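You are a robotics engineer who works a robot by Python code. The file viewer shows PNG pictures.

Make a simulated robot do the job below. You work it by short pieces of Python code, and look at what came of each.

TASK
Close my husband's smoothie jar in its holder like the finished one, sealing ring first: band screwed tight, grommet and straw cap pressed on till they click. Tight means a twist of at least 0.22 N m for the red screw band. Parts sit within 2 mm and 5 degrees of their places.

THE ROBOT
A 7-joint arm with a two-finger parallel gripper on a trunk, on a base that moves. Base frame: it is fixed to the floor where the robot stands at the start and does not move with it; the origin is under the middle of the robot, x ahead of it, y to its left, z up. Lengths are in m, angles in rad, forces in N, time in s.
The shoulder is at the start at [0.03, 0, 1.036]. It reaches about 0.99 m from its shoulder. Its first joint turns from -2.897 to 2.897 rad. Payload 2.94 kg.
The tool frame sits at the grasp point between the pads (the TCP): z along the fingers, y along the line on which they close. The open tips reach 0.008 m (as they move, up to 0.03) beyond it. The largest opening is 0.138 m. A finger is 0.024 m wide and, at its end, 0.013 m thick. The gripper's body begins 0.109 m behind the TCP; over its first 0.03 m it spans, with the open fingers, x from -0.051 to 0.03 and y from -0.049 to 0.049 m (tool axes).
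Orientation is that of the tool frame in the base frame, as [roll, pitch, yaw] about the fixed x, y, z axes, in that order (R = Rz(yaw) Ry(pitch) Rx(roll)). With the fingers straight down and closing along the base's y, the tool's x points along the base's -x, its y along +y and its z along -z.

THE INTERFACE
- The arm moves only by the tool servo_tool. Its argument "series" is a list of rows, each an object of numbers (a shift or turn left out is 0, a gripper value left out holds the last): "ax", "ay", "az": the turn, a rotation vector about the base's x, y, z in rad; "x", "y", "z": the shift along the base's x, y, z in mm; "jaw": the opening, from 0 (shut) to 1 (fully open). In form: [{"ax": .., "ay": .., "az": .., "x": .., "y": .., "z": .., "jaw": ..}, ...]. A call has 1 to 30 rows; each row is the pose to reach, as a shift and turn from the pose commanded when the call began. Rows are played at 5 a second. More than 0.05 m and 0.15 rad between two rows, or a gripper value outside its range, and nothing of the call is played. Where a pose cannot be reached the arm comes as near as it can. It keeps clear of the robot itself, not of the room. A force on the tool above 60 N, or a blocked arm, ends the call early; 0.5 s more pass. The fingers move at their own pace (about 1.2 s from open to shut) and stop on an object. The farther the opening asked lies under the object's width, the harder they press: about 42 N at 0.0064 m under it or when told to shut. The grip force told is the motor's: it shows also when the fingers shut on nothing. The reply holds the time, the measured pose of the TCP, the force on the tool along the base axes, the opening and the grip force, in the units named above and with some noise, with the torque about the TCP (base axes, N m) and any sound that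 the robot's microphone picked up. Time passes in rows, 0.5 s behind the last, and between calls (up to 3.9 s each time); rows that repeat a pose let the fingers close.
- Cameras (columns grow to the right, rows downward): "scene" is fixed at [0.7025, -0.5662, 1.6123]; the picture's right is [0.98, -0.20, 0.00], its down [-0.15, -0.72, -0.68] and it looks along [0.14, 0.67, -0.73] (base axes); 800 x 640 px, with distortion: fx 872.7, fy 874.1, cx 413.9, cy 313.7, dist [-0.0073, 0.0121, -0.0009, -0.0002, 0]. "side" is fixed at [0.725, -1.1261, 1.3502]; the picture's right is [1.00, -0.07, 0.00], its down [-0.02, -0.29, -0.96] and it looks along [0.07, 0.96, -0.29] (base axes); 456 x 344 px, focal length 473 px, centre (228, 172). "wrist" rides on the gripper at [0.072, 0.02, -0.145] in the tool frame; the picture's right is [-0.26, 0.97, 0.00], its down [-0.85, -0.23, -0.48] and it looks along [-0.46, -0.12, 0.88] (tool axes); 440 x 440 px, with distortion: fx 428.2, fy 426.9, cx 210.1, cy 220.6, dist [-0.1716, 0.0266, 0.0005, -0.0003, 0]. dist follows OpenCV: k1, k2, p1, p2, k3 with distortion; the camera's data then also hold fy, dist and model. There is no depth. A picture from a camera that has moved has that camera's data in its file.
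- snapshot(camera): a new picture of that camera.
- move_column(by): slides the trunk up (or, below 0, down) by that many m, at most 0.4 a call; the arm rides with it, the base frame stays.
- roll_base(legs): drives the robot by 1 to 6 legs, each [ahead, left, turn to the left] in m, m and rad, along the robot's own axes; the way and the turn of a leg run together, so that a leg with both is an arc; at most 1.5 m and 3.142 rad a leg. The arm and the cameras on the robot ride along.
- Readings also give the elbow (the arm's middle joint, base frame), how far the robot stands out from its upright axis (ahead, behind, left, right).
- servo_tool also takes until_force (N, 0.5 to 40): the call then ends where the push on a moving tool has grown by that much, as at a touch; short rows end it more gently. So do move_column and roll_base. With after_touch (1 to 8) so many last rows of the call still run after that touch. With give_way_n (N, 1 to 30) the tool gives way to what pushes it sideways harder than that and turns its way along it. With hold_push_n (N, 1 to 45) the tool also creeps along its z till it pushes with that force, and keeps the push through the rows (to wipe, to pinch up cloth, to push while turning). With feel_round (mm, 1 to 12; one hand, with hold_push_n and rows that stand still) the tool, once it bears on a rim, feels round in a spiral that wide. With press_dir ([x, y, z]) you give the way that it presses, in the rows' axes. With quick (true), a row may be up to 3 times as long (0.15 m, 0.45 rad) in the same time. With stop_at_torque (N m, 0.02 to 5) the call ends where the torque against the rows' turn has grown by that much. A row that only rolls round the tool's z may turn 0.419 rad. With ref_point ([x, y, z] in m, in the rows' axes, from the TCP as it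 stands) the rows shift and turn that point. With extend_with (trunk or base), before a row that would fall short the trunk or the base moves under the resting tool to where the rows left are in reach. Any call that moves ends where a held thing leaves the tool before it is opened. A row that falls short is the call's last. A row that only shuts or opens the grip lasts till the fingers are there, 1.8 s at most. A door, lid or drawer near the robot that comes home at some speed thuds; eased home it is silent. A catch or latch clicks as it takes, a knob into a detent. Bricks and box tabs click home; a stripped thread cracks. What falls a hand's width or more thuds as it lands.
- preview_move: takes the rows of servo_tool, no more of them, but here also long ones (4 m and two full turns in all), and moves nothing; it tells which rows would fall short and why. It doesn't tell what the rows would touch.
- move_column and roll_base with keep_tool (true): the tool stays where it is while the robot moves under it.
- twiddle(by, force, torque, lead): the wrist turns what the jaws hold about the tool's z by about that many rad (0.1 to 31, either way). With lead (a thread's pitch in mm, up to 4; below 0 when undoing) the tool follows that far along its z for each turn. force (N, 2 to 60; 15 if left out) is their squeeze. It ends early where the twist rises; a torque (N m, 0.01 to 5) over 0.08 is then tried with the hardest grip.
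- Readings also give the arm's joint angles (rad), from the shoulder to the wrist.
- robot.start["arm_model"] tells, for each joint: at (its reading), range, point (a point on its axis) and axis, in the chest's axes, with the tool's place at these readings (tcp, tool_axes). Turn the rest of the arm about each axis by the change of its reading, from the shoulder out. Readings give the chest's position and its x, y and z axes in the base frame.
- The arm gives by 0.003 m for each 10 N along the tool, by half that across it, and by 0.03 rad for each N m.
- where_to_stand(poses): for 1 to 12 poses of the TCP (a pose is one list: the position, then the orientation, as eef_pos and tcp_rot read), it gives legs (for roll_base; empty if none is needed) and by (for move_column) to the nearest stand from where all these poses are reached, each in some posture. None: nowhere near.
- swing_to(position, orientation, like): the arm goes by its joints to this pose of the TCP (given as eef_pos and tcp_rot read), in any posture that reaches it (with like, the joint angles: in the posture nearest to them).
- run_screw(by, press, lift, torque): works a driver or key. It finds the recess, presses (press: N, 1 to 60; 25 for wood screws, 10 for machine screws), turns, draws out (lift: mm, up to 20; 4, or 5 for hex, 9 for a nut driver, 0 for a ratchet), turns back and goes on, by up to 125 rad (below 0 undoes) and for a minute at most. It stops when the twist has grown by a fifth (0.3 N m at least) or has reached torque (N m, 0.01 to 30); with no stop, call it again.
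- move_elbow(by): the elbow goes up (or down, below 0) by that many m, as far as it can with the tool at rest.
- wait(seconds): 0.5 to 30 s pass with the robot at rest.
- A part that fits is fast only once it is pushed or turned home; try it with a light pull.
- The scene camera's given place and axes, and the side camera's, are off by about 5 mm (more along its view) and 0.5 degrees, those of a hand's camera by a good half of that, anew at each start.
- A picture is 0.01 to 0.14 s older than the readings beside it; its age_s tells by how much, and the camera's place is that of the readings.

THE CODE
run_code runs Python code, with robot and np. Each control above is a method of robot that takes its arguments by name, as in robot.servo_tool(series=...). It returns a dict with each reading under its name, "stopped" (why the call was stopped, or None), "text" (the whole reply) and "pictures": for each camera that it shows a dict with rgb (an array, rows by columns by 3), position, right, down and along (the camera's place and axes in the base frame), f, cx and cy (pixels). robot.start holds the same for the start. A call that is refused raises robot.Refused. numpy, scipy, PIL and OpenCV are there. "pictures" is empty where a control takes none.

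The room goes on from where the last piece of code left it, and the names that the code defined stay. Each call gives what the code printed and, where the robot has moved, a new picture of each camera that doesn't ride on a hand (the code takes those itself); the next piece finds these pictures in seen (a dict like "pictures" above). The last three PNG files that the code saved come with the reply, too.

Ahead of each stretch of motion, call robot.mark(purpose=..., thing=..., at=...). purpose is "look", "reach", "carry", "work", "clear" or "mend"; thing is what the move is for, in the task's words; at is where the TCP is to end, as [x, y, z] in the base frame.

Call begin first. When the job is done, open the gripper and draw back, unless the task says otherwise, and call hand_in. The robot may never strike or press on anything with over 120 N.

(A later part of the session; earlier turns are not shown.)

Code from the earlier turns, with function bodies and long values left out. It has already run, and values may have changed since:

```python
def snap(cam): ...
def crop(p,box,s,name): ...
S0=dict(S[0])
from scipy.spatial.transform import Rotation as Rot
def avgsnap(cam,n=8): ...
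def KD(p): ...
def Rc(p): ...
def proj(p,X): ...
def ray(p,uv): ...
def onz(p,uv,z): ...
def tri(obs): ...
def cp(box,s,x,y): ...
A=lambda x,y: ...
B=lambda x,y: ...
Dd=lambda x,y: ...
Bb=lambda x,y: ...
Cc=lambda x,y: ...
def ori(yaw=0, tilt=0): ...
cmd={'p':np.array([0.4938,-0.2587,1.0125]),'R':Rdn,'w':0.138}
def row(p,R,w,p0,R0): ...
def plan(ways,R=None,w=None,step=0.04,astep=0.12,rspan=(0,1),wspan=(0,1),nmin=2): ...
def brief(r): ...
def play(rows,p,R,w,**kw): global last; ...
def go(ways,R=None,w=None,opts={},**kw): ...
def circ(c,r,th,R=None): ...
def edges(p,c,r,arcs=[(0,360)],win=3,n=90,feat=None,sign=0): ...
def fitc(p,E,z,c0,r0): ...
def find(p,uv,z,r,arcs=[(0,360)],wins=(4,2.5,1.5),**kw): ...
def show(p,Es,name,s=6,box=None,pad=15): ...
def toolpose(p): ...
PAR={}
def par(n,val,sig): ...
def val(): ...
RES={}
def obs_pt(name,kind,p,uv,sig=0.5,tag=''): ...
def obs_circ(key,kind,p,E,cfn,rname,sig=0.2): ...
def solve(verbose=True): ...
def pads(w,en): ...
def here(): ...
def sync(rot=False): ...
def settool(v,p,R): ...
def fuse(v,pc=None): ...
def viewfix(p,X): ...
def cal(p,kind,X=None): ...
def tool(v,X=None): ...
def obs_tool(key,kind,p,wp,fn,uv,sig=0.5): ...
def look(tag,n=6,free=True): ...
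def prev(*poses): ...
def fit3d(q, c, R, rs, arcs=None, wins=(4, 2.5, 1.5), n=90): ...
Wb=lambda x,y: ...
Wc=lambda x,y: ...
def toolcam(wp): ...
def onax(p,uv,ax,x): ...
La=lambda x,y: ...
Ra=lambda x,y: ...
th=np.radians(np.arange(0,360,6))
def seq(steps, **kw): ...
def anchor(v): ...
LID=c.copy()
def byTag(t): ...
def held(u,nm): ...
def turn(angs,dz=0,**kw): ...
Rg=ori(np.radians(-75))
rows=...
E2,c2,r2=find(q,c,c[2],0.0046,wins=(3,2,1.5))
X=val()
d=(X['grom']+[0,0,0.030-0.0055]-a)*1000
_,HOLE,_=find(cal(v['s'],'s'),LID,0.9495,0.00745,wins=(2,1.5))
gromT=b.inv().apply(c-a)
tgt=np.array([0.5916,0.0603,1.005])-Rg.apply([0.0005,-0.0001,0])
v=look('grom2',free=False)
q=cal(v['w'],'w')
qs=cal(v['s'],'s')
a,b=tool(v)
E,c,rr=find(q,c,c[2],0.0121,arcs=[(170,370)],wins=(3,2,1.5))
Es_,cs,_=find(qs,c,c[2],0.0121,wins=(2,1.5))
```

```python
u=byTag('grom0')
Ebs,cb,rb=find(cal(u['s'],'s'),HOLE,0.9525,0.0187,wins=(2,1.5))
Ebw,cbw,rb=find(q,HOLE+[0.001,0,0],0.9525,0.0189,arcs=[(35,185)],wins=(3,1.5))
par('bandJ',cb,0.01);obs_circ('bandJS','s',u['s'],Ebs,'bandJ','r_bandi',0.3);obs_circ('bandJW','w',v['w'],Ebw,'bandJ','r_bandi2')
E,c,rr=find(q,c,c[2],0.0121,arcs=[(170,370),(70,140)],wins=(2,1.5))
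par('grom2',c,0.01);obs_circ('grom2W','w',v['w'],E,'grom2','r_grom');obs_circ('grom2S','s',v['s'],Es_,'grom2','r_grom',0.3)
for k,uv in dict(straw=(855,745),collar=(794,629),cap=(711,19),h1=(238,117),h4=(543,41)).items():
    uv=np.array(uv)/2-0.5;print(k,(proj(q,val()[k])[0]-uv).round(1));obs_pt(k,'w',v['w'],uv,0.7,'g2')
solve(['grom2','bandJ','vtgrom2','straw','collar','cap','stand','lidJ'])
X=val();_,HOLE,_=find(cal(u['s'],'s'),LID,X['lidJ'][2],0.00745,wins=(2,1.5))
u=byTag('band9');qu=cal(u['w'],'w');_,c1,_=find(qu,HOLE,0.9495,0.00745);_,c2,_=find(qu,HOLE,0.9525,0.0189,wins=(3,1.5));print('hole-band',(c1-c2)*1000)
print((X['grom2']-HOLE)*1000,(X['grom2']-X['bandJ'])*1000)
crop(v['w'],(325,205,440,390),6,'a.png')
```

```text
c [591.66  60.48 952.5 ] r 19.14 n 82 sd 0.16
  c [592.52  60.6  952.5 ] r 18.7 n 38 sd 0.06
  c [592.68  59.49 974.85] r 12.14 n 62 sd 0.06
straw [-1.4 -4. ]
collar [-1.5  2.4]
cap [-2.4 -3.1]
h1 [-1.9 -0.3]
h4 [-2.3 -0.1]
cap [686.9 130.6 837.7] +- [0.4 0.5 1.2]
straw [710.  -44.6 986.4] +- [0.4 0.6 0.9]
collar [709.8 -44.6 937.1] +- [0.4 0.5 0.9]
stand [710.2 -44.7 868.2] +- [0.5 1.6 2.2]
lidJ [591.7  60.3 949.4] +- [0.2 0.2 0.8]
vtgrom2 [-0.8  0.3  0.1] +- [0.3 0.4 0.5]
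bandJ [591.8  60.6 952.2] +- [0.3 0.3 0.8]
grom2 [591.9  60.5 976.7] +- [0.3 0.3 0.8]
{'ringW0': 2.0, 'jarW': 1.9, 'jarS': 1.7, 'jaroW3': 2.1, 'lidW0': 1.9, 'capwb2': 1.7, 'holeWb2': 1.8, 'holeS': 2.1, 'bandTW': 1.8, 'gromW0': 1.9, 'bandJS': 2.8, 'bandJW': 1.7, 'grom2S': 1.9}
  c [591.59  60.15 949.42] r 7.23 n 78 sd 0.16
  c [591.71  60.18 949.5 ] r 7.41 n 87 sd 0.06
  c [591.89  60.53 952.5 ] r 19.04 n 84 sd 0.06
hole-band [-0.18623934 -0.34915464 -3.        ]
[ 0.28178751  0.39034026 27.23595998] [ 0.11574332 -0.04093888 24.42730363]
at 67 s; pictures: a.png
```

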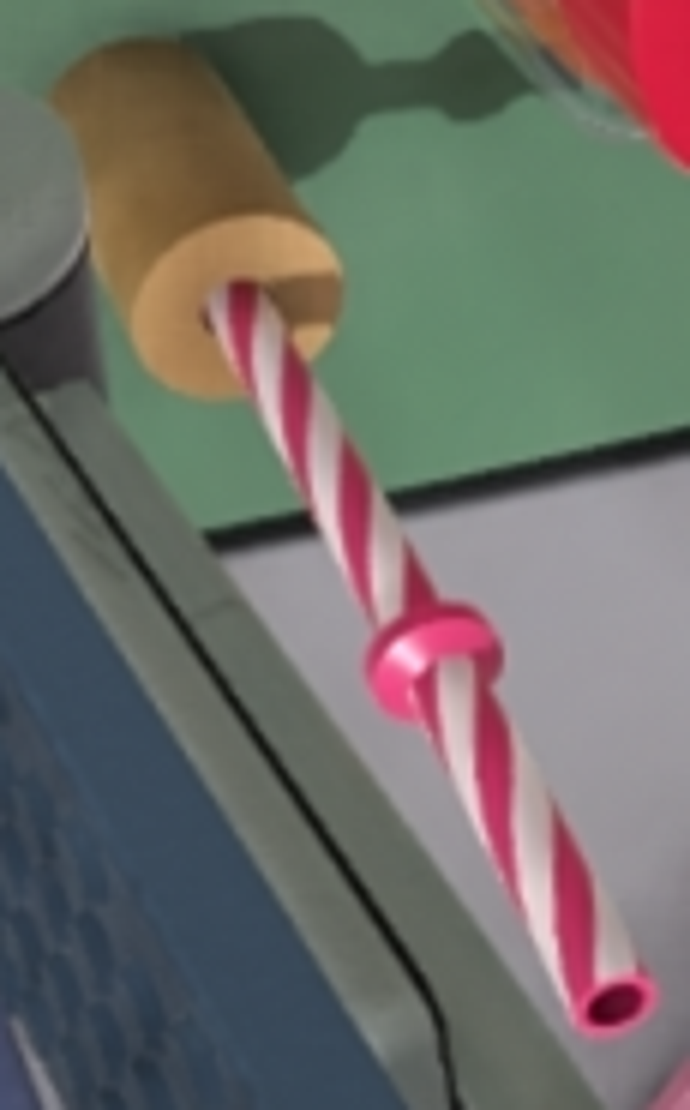

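```python
robot.mark(purpose='carry',thing='grommet',at=[0.5919,0.0591,0.9845])
pc=cmd['p']+np.array([-0.0003,-0.00035,0])
r=seq([([-0.3,-0.35,z],None) for z in (-3,-6.5,-9,-11,-12.5,-14,-15.5,-17,-18.5)],until_force=5)
v=look('grom3',free=False)
def gromfit(v,c):
    q=cal(v['w'],'w');qs=cal(v['s'],'s')
    E,cw,rr=find(q,c,c[2],0.0121,arcs=[(170,370),(70,140)],wins=(3,2,1.5));Es_,cs,_=find(qs,cw,c[2],0.0121,wins=(2,1.5))
    g,e=tri([(q,proj(q,cw)[0]),(qs,proj(qs,cs)[0])]);a,b=tool(v);print('grommet',(g*1000).round(2),e,'in tool',(b.inv().apply(cw-a)*1000).round(2));return g
a,b=tool(v);g=gromfit(v,a+b.apply([0.0011,0,0.025]))
crop(v['s'],(145,285,235,375),10,'b.png');crop(v['d'],(125,165,170,210),18,'a.png')
```

```text
time: 69.3 | eef_pos: [0.5914, 0.0605, 0.9861] | tcp_rot: [-3.137, 0.003, 1.837] | force: [-0.7, -0.4, -0.5] | moment: [-0.01, 0.01, -0.01] | width: 0.024 | grasp_force: 19.7 | joint angles: [-0.321, -0.009, -0.049, 2.082, -0.003, 1.073, 1.578] | joints allow a turn about the tool's z of: [1.396, -4.538] | chest position: [0.2219, -0.0342, 1.0363] | stops so far: 1
  err mm [-0.1  1.  -0.4] rot [-0.0041  0.0037  0.0044]
  cam-tool [592.1  59.1 986.2] fused [591.8  59.8 986.2] rot err [-3.5  3.1  4.3]
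  c [591.35  60.78 961.16] r 11.97 n 55 sd 0.07
  c [591.65  59.77 961.16] r 12.04 n 82 sd 0.19
grommet [591.44  60.47 960.41] [array([ 0.2, -0. ]), array([-0.1,  0. ])] in tool [ 1.14 -0.04 25.  ]
at 69 s; pictures: scene, side, c.png, b.png, a.png
```

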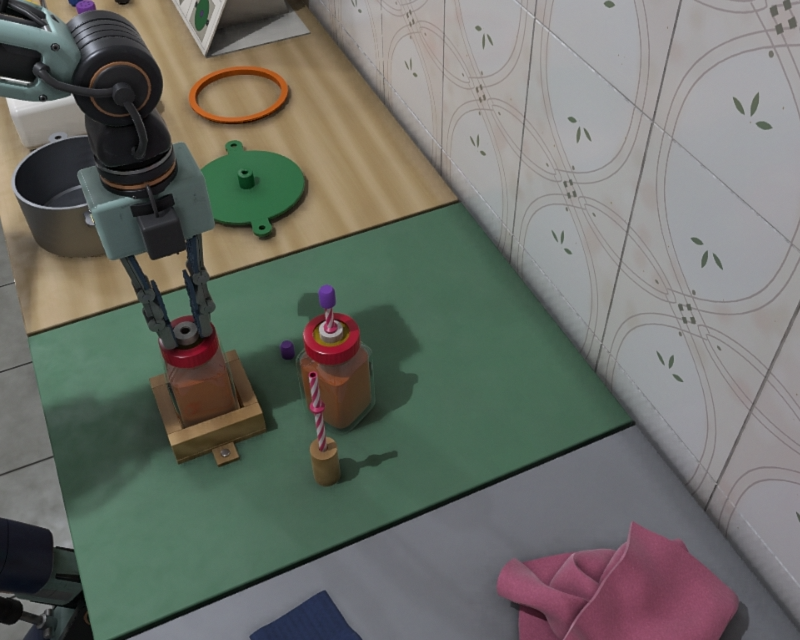

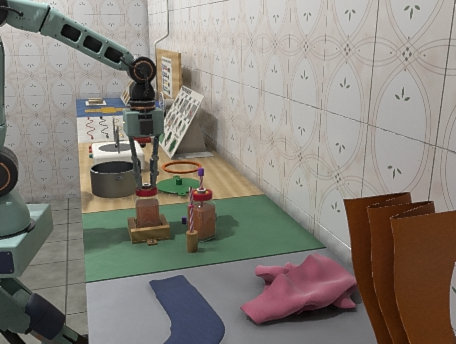

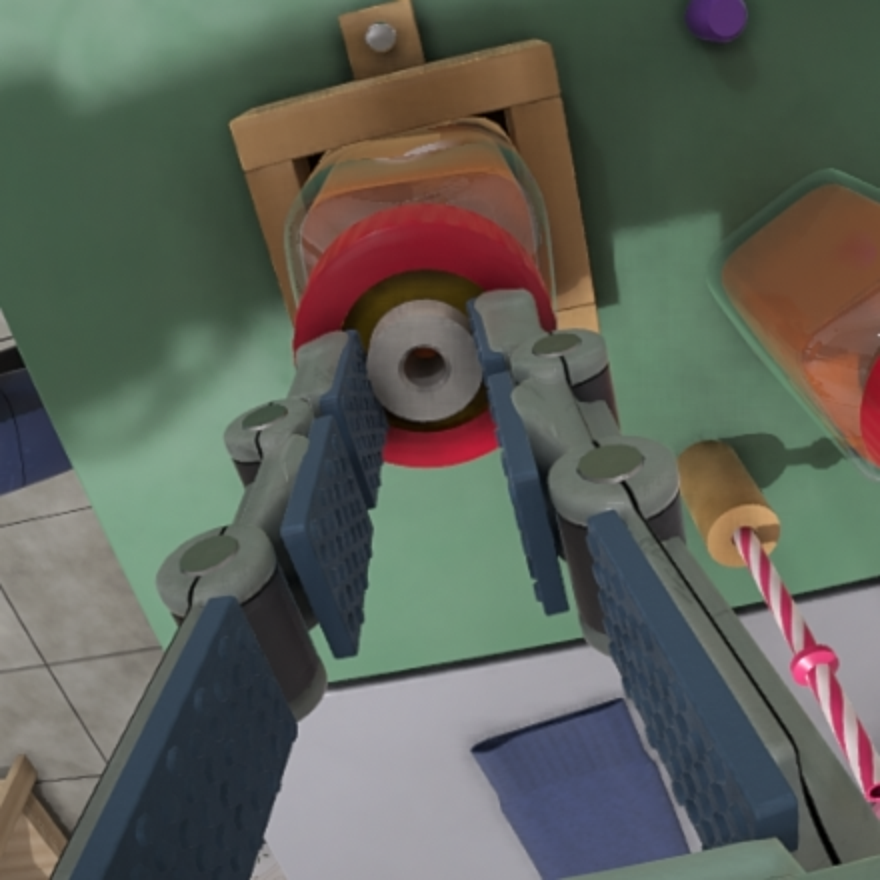

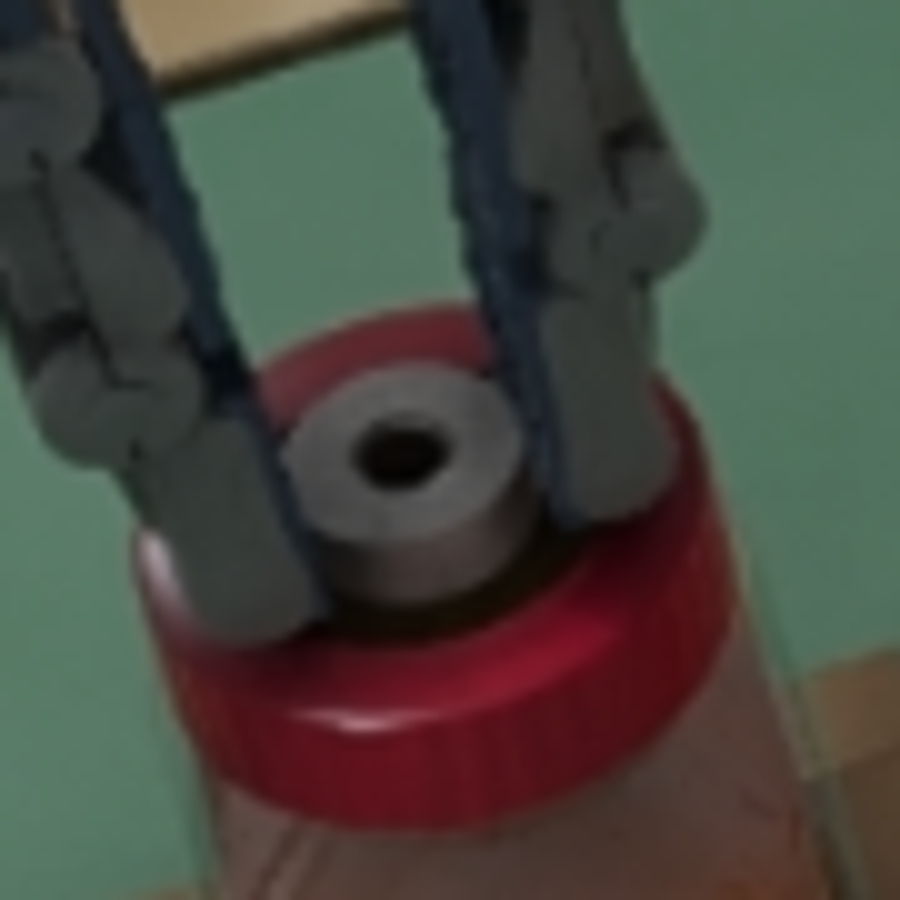

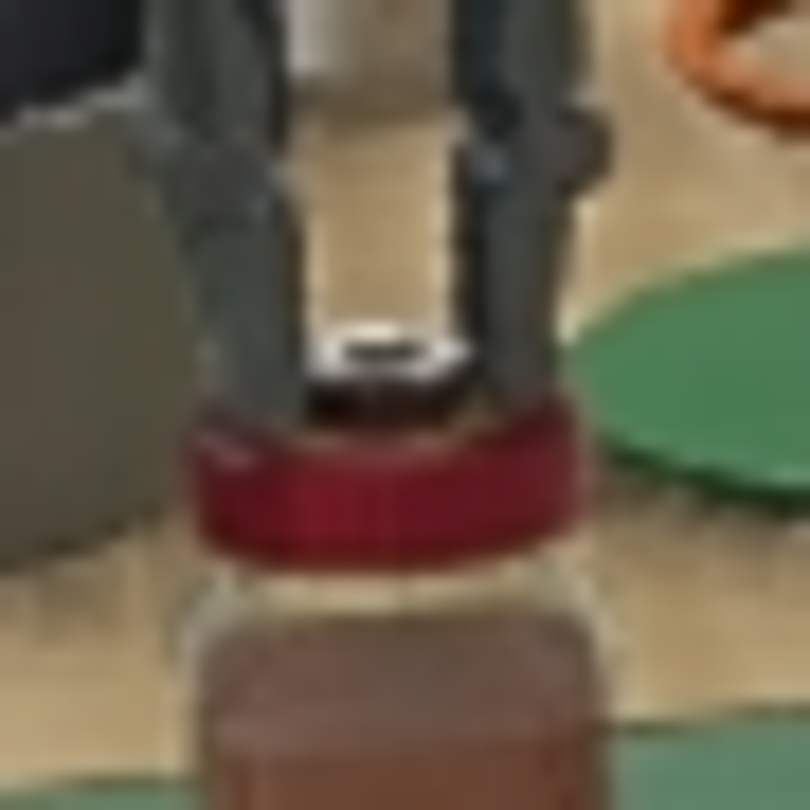

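```python
robot.mark(purpose='work',thing='grommet',at=[0.5915,0.0597,0.9835])
r=seq([([0,0,z],None) for z in (-1.2,-2.5,-3.8,-5,-6.2,-7.2)])
v=look('grom4',free=False)
a,b=tool(v);g=gromfit(v,a+b.apply([0.0009,0,0.0257]))
crop(v['s'],(145,285,235,375),10,'b.png')
```

```text
time: 70.6 | eef_pos: [0.5922, 0.0585, 0.9847] | tcp_rot: [3.14, 0.005, 1.838] | force: [0.9, -3.3, 11.8] | moment: [-0.07, 0.04, -0.01] | width: 0.024 | grasp_force: 19.8 | joint angles: [-0.323, -0.007, -0.047, 2.086, -0.007, 1.063, 1.581] | joints allow a turn about the tool's z of: [1.396, -4.538] | chest position: [0.2213, -0.0347, 1.0364] | heard: snap | stops so far: 1
  err mm [ 0.7 -1.   5.4] rot [-0.0044 -0.0028  0.0054]
  cam-tool [592.6  59.4 984.5] fused [592.4  58.9 984.6] rot err [-4.  -2.5  5.4]
  c [592.14  59.73 958.88] r 12.13 n 53 sd 0.07
  c [591.69  59.78 958.88] r 11.96 n 84 sd 0.19
grommet [591.92  59.73 958.95] [array([-0.5,  0.1]), array([ 0.2, -0. ])] in tool [ 0.95 -0.07 25.7 ]
at 71 s; pictures: scene, side, c.png, b.png
```

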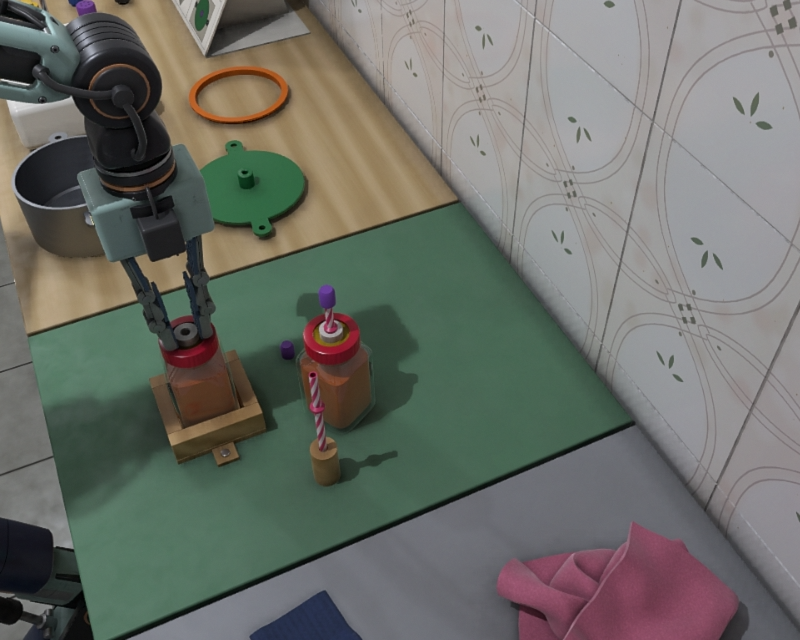

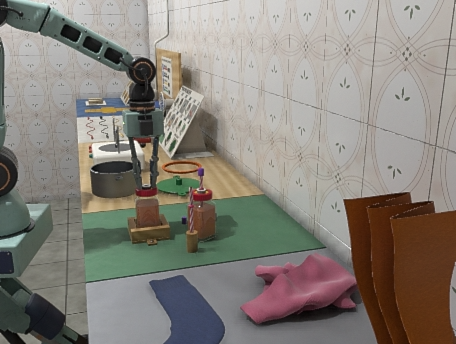

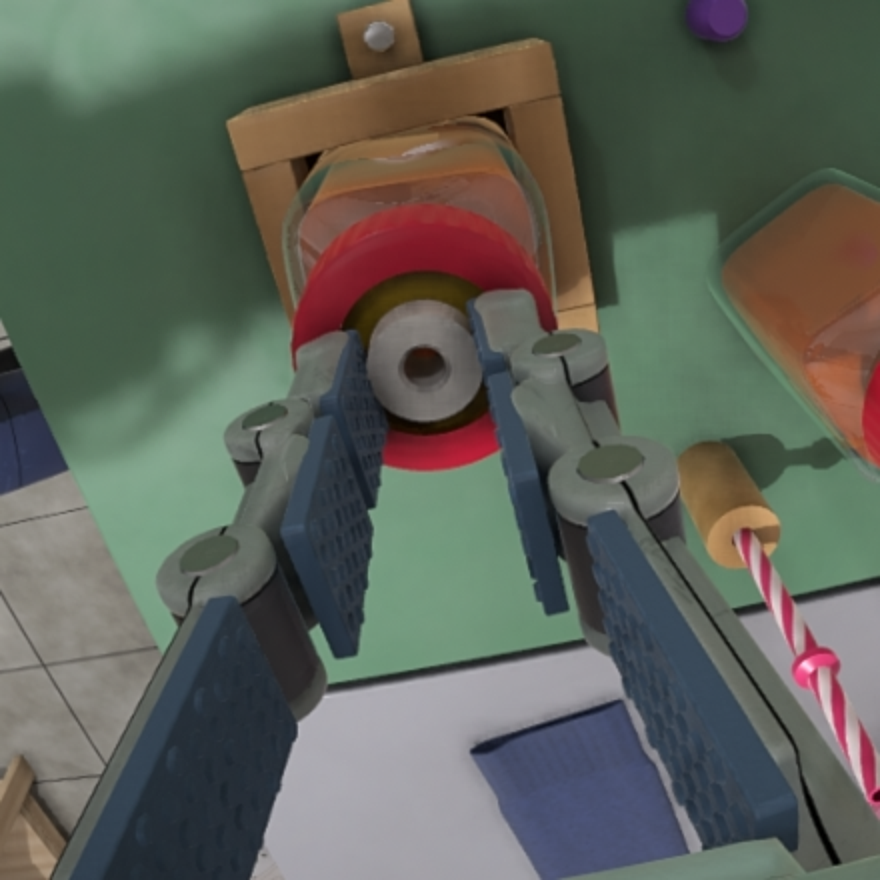

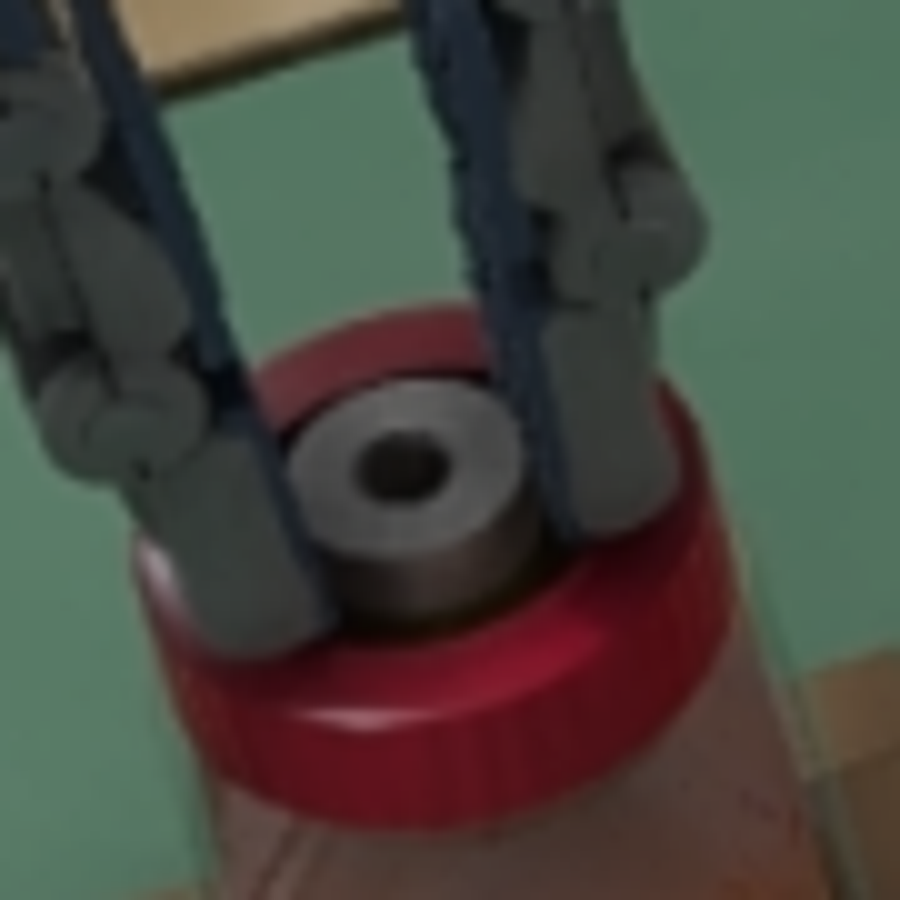

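```python
robot.mark(purpose='work',thing='grommet',at=[0.5915,0.0597,0.986])
r=seq([([0,0,z],None) for z in (3,5.4,6.6,6.6)])
v=look('grom5',free=False)
a,b=tool(v);g=gromfit(v,a+b.apply([0.0009,0,0.0257]))
```

```text
time: 71.7 | eef_pos: [0.5923, 0.0593, 0.9836] | tcp_rot: [-3.138, 0.006, 1.84] | force: [0.1, -0.5, -3.1] | moment: [0.0, -0.05, 0.03] | width: 0.024 | grasp_force: 19.8 | joint angles: [-0.323, -0.007, -0.045, 2.084, -0.007, 1.068, 1.581] | joints allow a turn about the tool's z of: [1.396, -4.538] | chest position: [0.222, -0.0343, 1.0362] | stops so far: 1
  err mm [ 0.8 -0.2 -2.3] rot [-0.0067  0.0019  0.0074]
  cam-tool [591.4  60.7 984.6] fused [591.8  60.  984.1] rot err [-5.   2.3  6.1]
  c [591.45  60.77 958.42] r 12.14 n 56 sd 0.09
  c [591.65  61.46 958.42] r 12.0 n 82 sd 0.19
grommet [591.59  61.   958.89] [array([ 0.3, -0. ]), array([-0.1,  0. ])] in tool [ 0.95 -0.08 25.7 ]
at 72 s; pictures: scene, side, c.png
```

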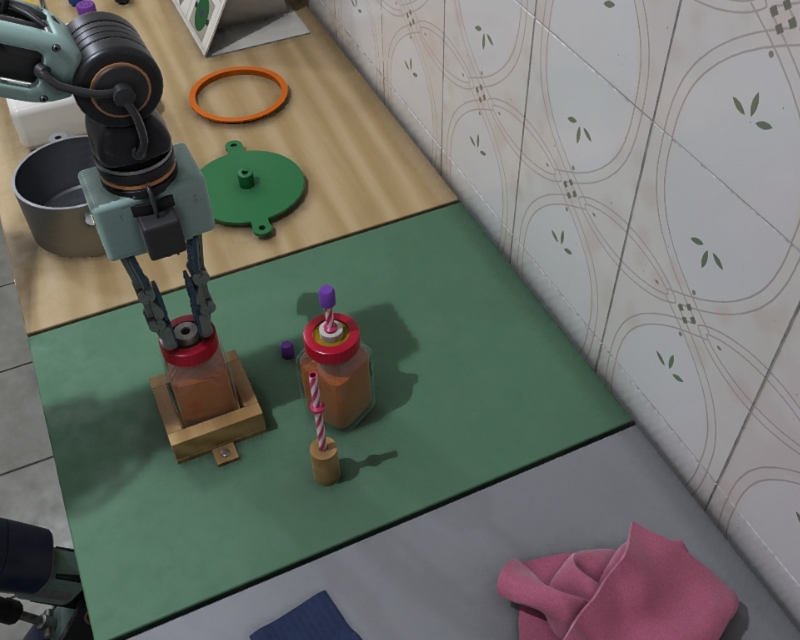

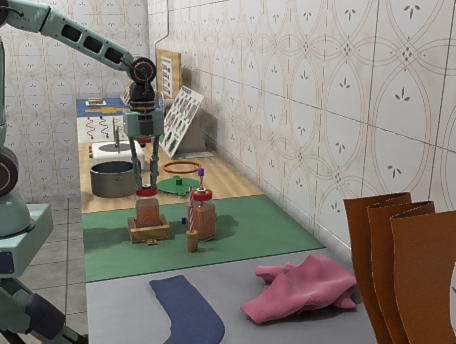

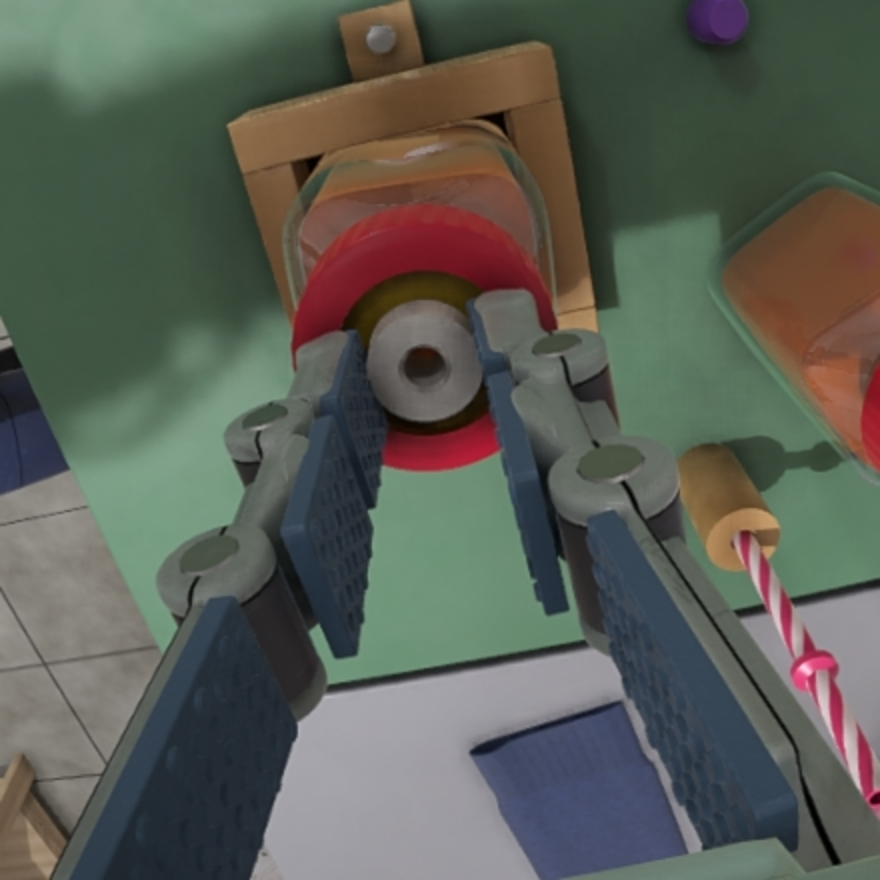

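```python
robot.mark(purpose='clear',thing='grommet',at=[0.5915,0.0595,1.0])
r=seq([([0,0,-1.2],0.0195),([0,0,-1.2],0.028),([0,0,2],0.032),([0,0,14],0.032)])
robot.mark(purpose='reach',thing='straw',at=[0.710,-0.0446,1.028])
r=go([[0.605,0.04,1.025],[0.66,-0.022,1.042],[0.710,-0.0446,1.028]],w=0.024,step=0.035)
v=look('straw0',free=False)
q=cal(v['w'],'w');qs=cal(v['s'],'s');X=val()
E,c,rr=find(q,X['straw'],X['straw'][2],0.0025,wins=(3,2,1.5))
Es_,GROM,_=find(qs,[0.5916,0.0603,0.959],0.959,0.0121,wins=(2,1.5))
show(q,[E],'a.png',10,pad=45);crop(v['s'],(130,270,390,500),5,'b.png')
```

```text
time: 73.1 | eef_pos: [0.5905, 0.0601, 0.9996] | tcp_rot: [-3.14, 0.005, 1.84] | force: [0.3, -0.4, -0.2] | moment: [0.01, 0.01, 0.02] | width: 0.0314 | grasp_force: 0.1 | joint angles: [-0.321, -0.026, -0.044, 2.058, -0.005, 1.112, 1.583] | joints allow a turn about the tool's z of: [1.396, -4.538] | chest position: [0.2219, -0.0342, 1.0363] | stops so far: 1
  err mm [-1.   0.6 -0.3] rot [-0.0052  0.0002  0.0074]
time: 75.1 | eef_pos: [0.7096, -0.0417, 1.0274] | tcp_rot: [-3.134, 0.008, 1.839] | force: [0.1, 0.4, -0.3] | moment: [0.06, 0.04, 0.03] | width: 0.0248 | grasp_force: 0.1 | joint angles: [-0.143, 0.243, -0.187, 1.655, 0.04, 1.255, 1.251] | joints allow a turn about the tool's z of: [1.745, -4.363] | chest position: [0.222, -0.0342, 1.0363] | stops so far: 1
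  err mm [-0.4  2.9 -0.6] rot [-0.0097  0.0052  0.0064]
  cam-tool [ 711.2  -43.7 1026.8] fused [ 710.4  -42.7 1027.1] rot err [-7.5  5.7  6.5]
  c [709.17 -44.5  986.39] r 3.87 n 71 sd 0.06
  c [591.67  59.68 959.  ] r 12.09 n 87 sd 0.13
a.png (156, 123, 263, 228) 10
at 75 s; pictures: scene, side, c.png, a.png, b.png
```

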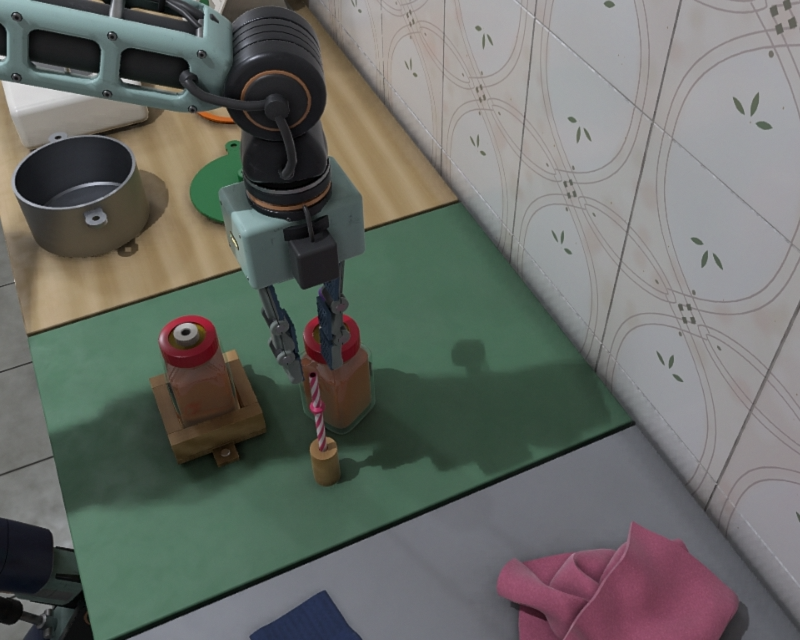

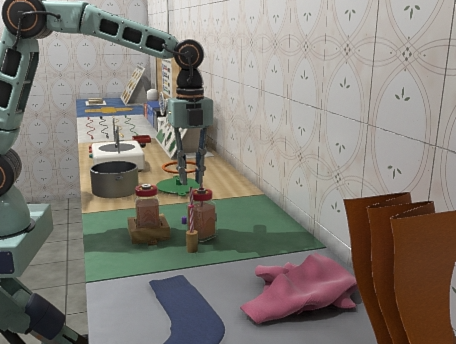

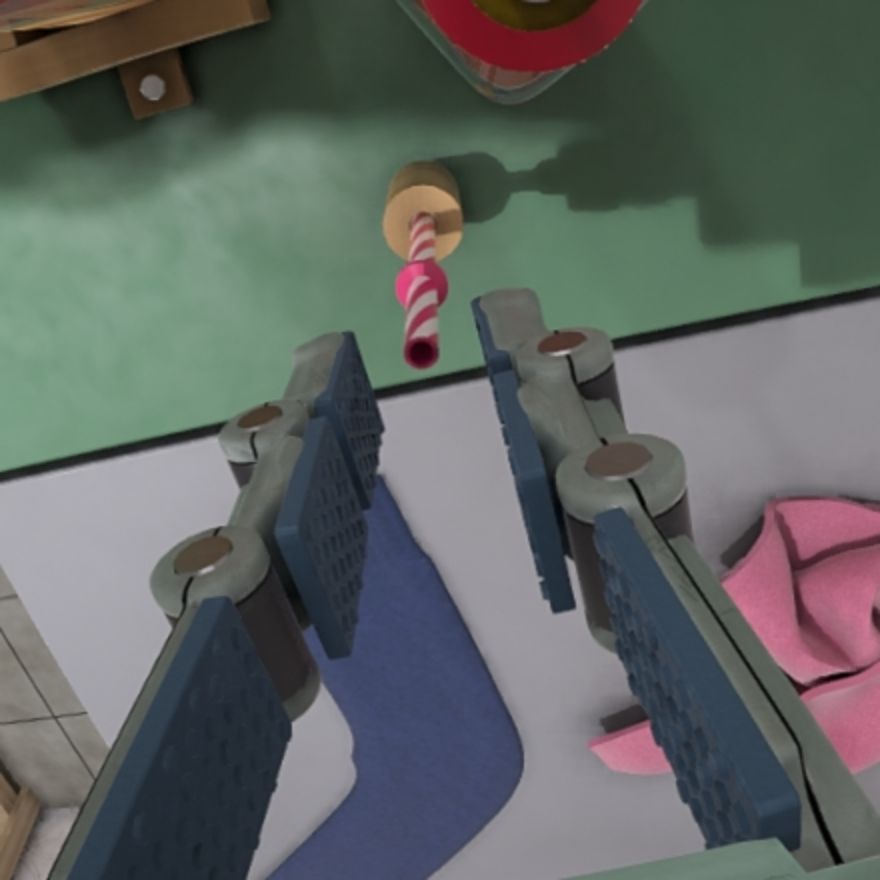

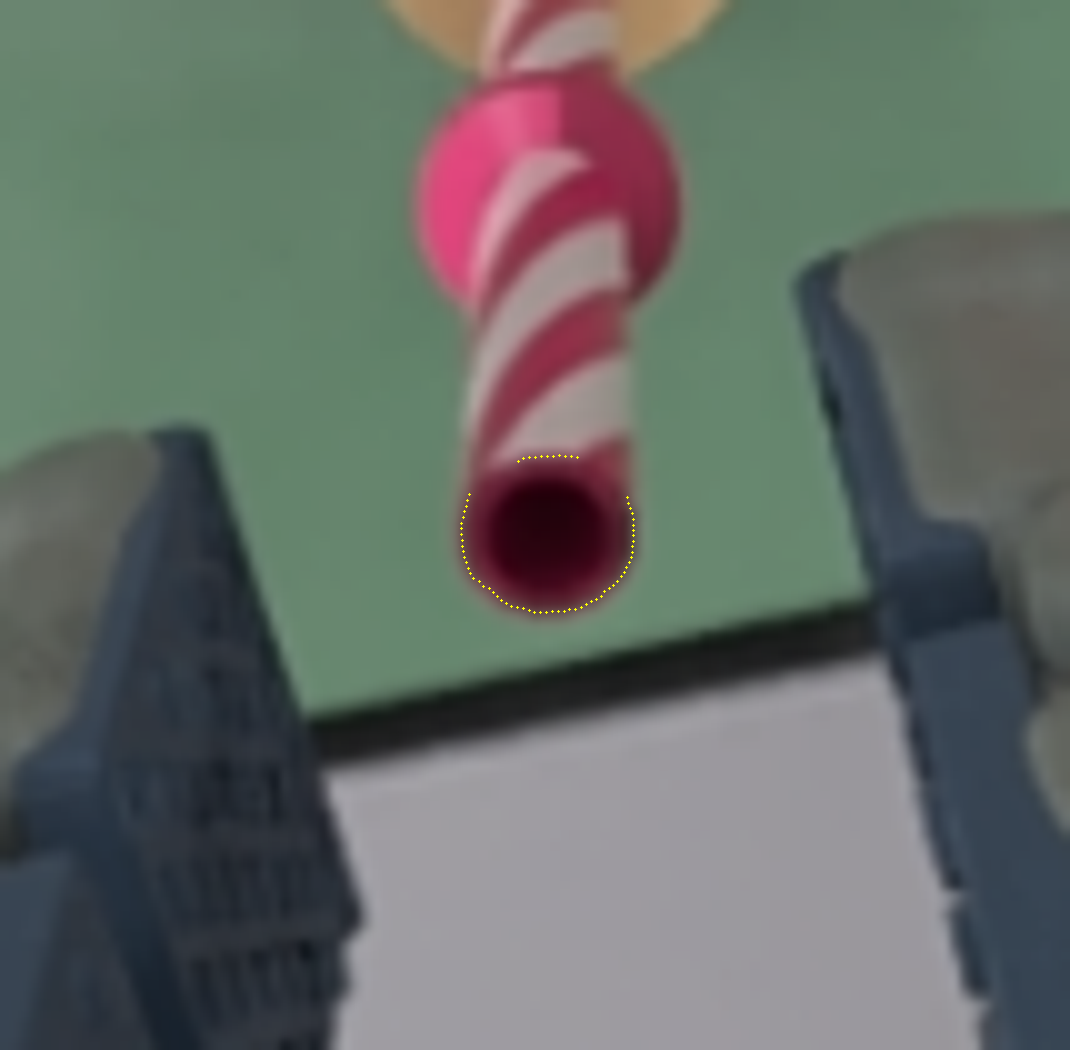

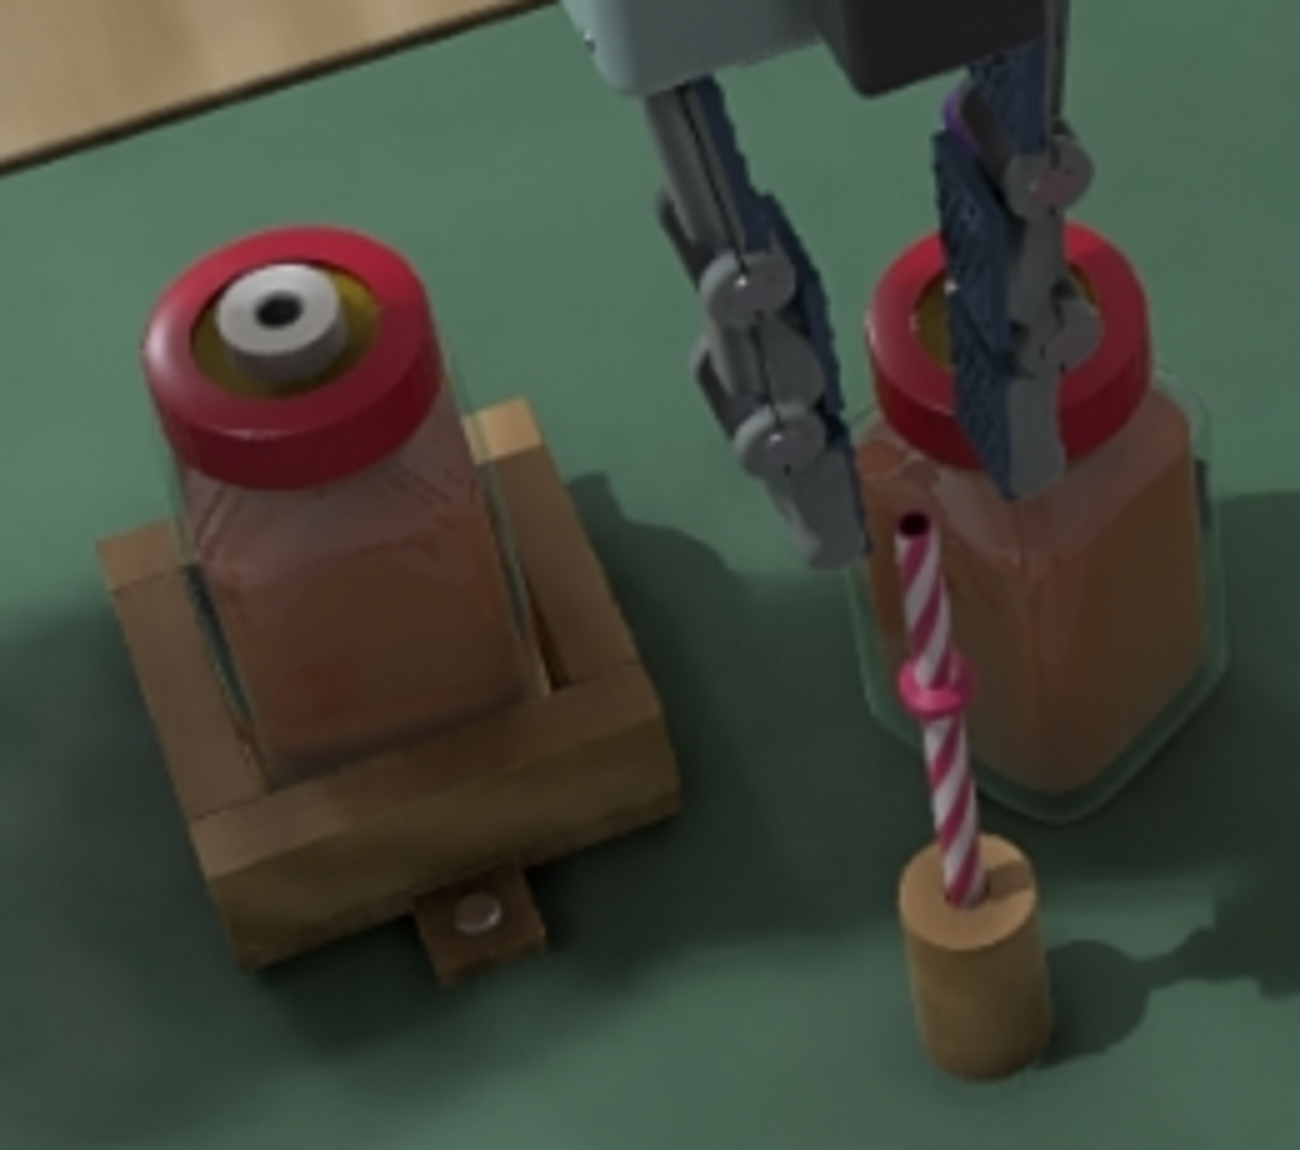

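```python
par('r_straw',0.0039,0.0005);obs_circ('strawW0','w',v['w'],E,'straw','r_straw',0.3)
obs_pt('screw','w',v['w'],np.array([152.5,88])/2-0.5,0.7,'s0');obs_pt('stand','w',v['w'],np.array([423.5,224])/2-0.5,0.7,'s0');obs_pt('collar','w',v['w'],cp((156,123),10,548,205),0.7,'s0')
solve(['straw','collar','stand','vtstraw0'])
cmd['R']=Rot.from_rotvec([-0.0055,0.0035,0.005])*Rg
robot.mark(purpose='reach',thing='straw',at=[0.7098,-0.0446,0.990])
d=np.array([-0.8,-1.0,-37.5])
r=seq([(d*[0.6,0.6,0.2],0.023,Rg),(d*[1,1,0.52],0.020,Rg),(d*[1,1,0.82],0.017,Rg),(d,0.014,Rg)])
v=look('straw1',free=False)
q=cal(v['w'],'w');X=val();a,b=tool(v)
E,c,rr=find(q,X['straw'],X['straw'][2],0.0039,wins=(3,2,1.5));print(b.inv().apply(c-a)*1000,(c-a)*1000)
show(q,[E],'a.png',10,pad=45)
```

```text
straw [709.8 -44.4 986.4] +- [0.3 0.4 0.8]
collar [709.6 -44.8 937.3] +- [0.3 0.4 0.9]
stand [710.1 -44.3 867.8] +- [0.4 0.5 1.1]
vtstraw0 [ 0.6  0.  -0. ] +- [0.3 0.4 0.6]
{'ringW0': 2.0, 'jarW': 1.9, 'jarS': 1.7, 'jaroW3': 2.1, 'lidW0': 1.8, 'capwb2': 1.7, 'holeWb2': 1.8, 'holeS': 2.1, 'bandTW': 1.8, 'gromW0': 1.9, 'bandJS': 2.8, 'bandJW': 1.7, 'grom2S': 1.9}
time: 76.4 | eef_pos: [0.7096, -0.0452, 0.989] | tcp_rot: [-3.141, -0.001, 1.832] | force: [-0.6, -0.2, -0.6] | moment: [-0.03, -0.02, 0.02] | width: 0.0136 | grasp_force: 0.1 | joint angles: [-0.134, 0.264, -0.187, 1.737, 0.054, 1.147, 1.239] | joints allow a turn about the tool's z of: [1.92, -4.363] | chest position: [0.2218, -0.0342, 1.0363] | stops so far: 1
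  err mm [ 0.4  0.4 -1.5] rot [ 0.0008  0.0008 -0.0006]
  cam-tool [709.9 -45.7 989.3] fused [709.7 -45.5 989.1] rot err [0.4 1.4 0.2]
  c [709.65 -45.09 986.42] r 3.94 n 73 sd 0.1
[0.37365205 0.01691238 2.72909203] [-0.08414995  0.36642893 -2.72882645]
a.png (156, 155, 269, 264) 10
at 76 s; pictures: scene, side, c.png, a.png
```

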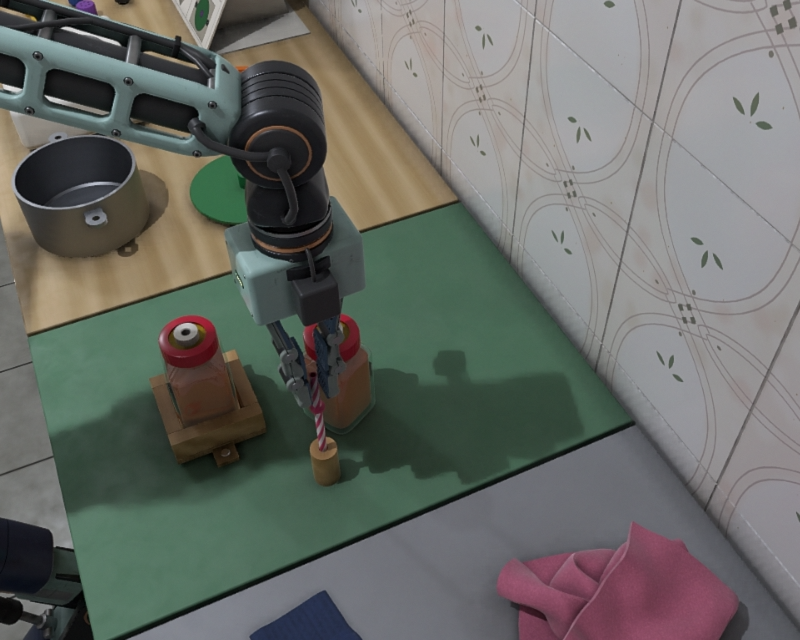

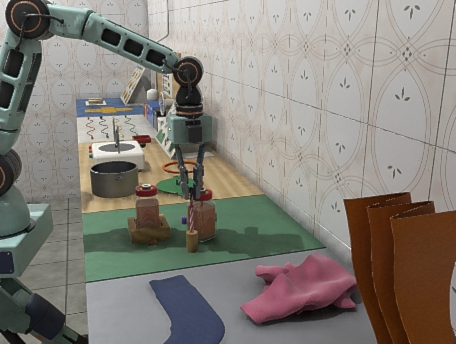

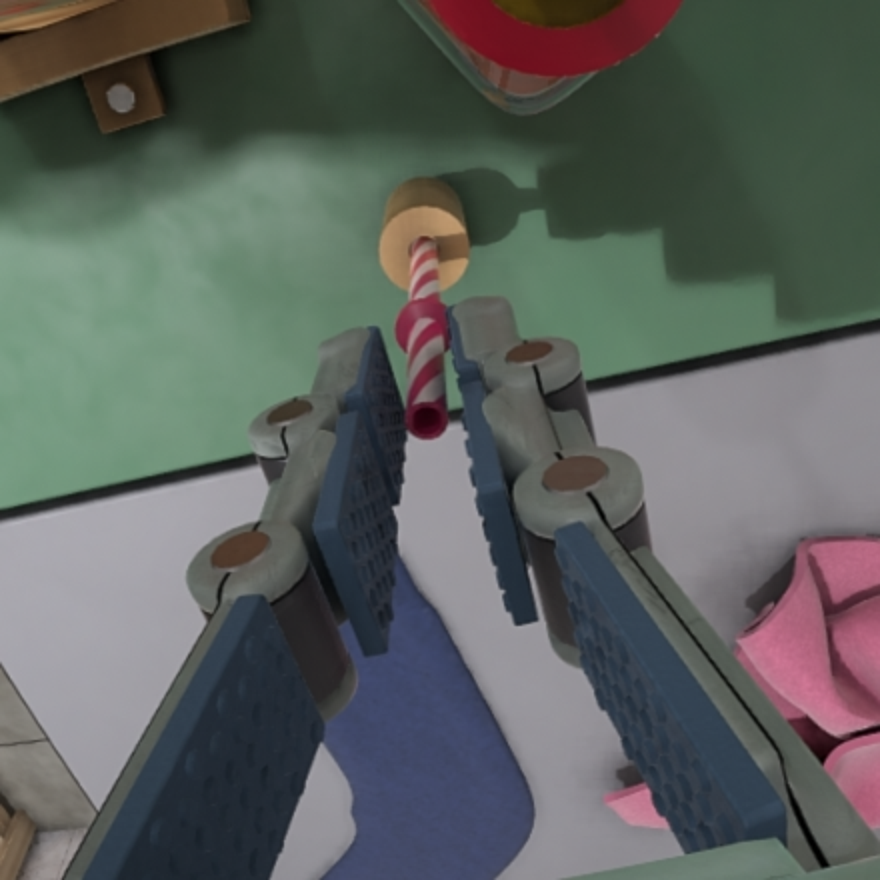

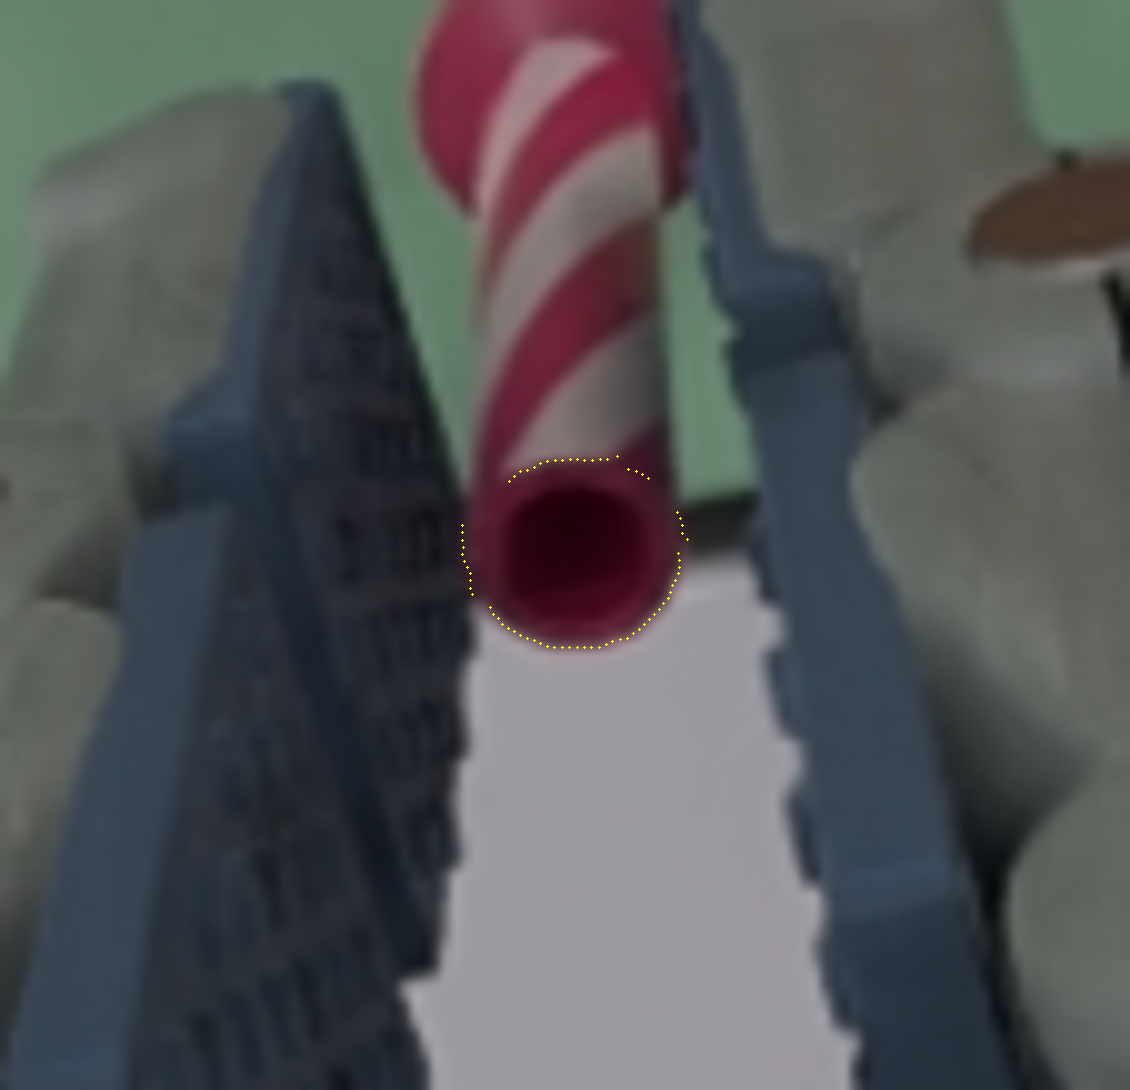

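```python
robot.mark(purpose='reach',thing='straw',at=[0.7098,-0.045,0.990])
r=seq([([0,0.2,0],0.010),([0,0.2,0],0.004)])
robot.mark(purpose='carry',thing='straw',at=[0.7098,-0.045,1.05])
r=seq([([0.2,0.2,z],None) for z in (4,12,23,35,47,58)])
v=look('straw2',free=False)
crop(v['s'],(270,300,380,500),6,'b.png');crop(v['d'],(170,150,220,260),10,'a.png')
```

```text
time: 77.2 | eef_pos: [0.7088, -0.0448, 0.9914] | tcp_rot: [-3.141, -0.001, 1.832] | force: [0.2, -0.2, 0.1] | moment: [0.01, -0.01, -0.01] | width: 0.0081 | grasp_force: 29.4 | joint angles: [-0.134, 0.264, -0.187, 1.735, 0.054, 1.148, 1.239] | joints allow a turn about the tool's z of: [1.92, -4.363] | chest position: [0.2218, -0.0342, 1.0363] | stops so far: 1
  err mm [-0.4  0.6  0.9] rot [ 0.0008  0.0008 -0.0006]
time: 78.8 | eef_pos: [0.7089, -0.0444, 1.0486] | tcp_rot: [-3.141, -0.001, 1.832] | force: [-0.1, 0.3, 0.4] | moment: [0.02, 0.01, 0.0] | width: 0.0081 | grasp_force: 34.0 | joint angles: [-0.136, 0.223, -0.19, 1.618, 0.044, 1.306, 1.248] | joints allow a turn about the tool's z of: [1.745, -4.363] | chest position: [0.2218, -0.0343, 1.0363] | stops so far: 1
  err mm [-0.5  0.8  0.1] rot [ 0.0008  0.0008 -0.0006]
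  cam-tool [ 710.1  -46.5 1049.5] fused [ 709.5  -45.5 1049. ] rot err [ 0.7  0.3 -1.3]
at 79 s; pictures: scene, side, c.png, b.png, a.png
```

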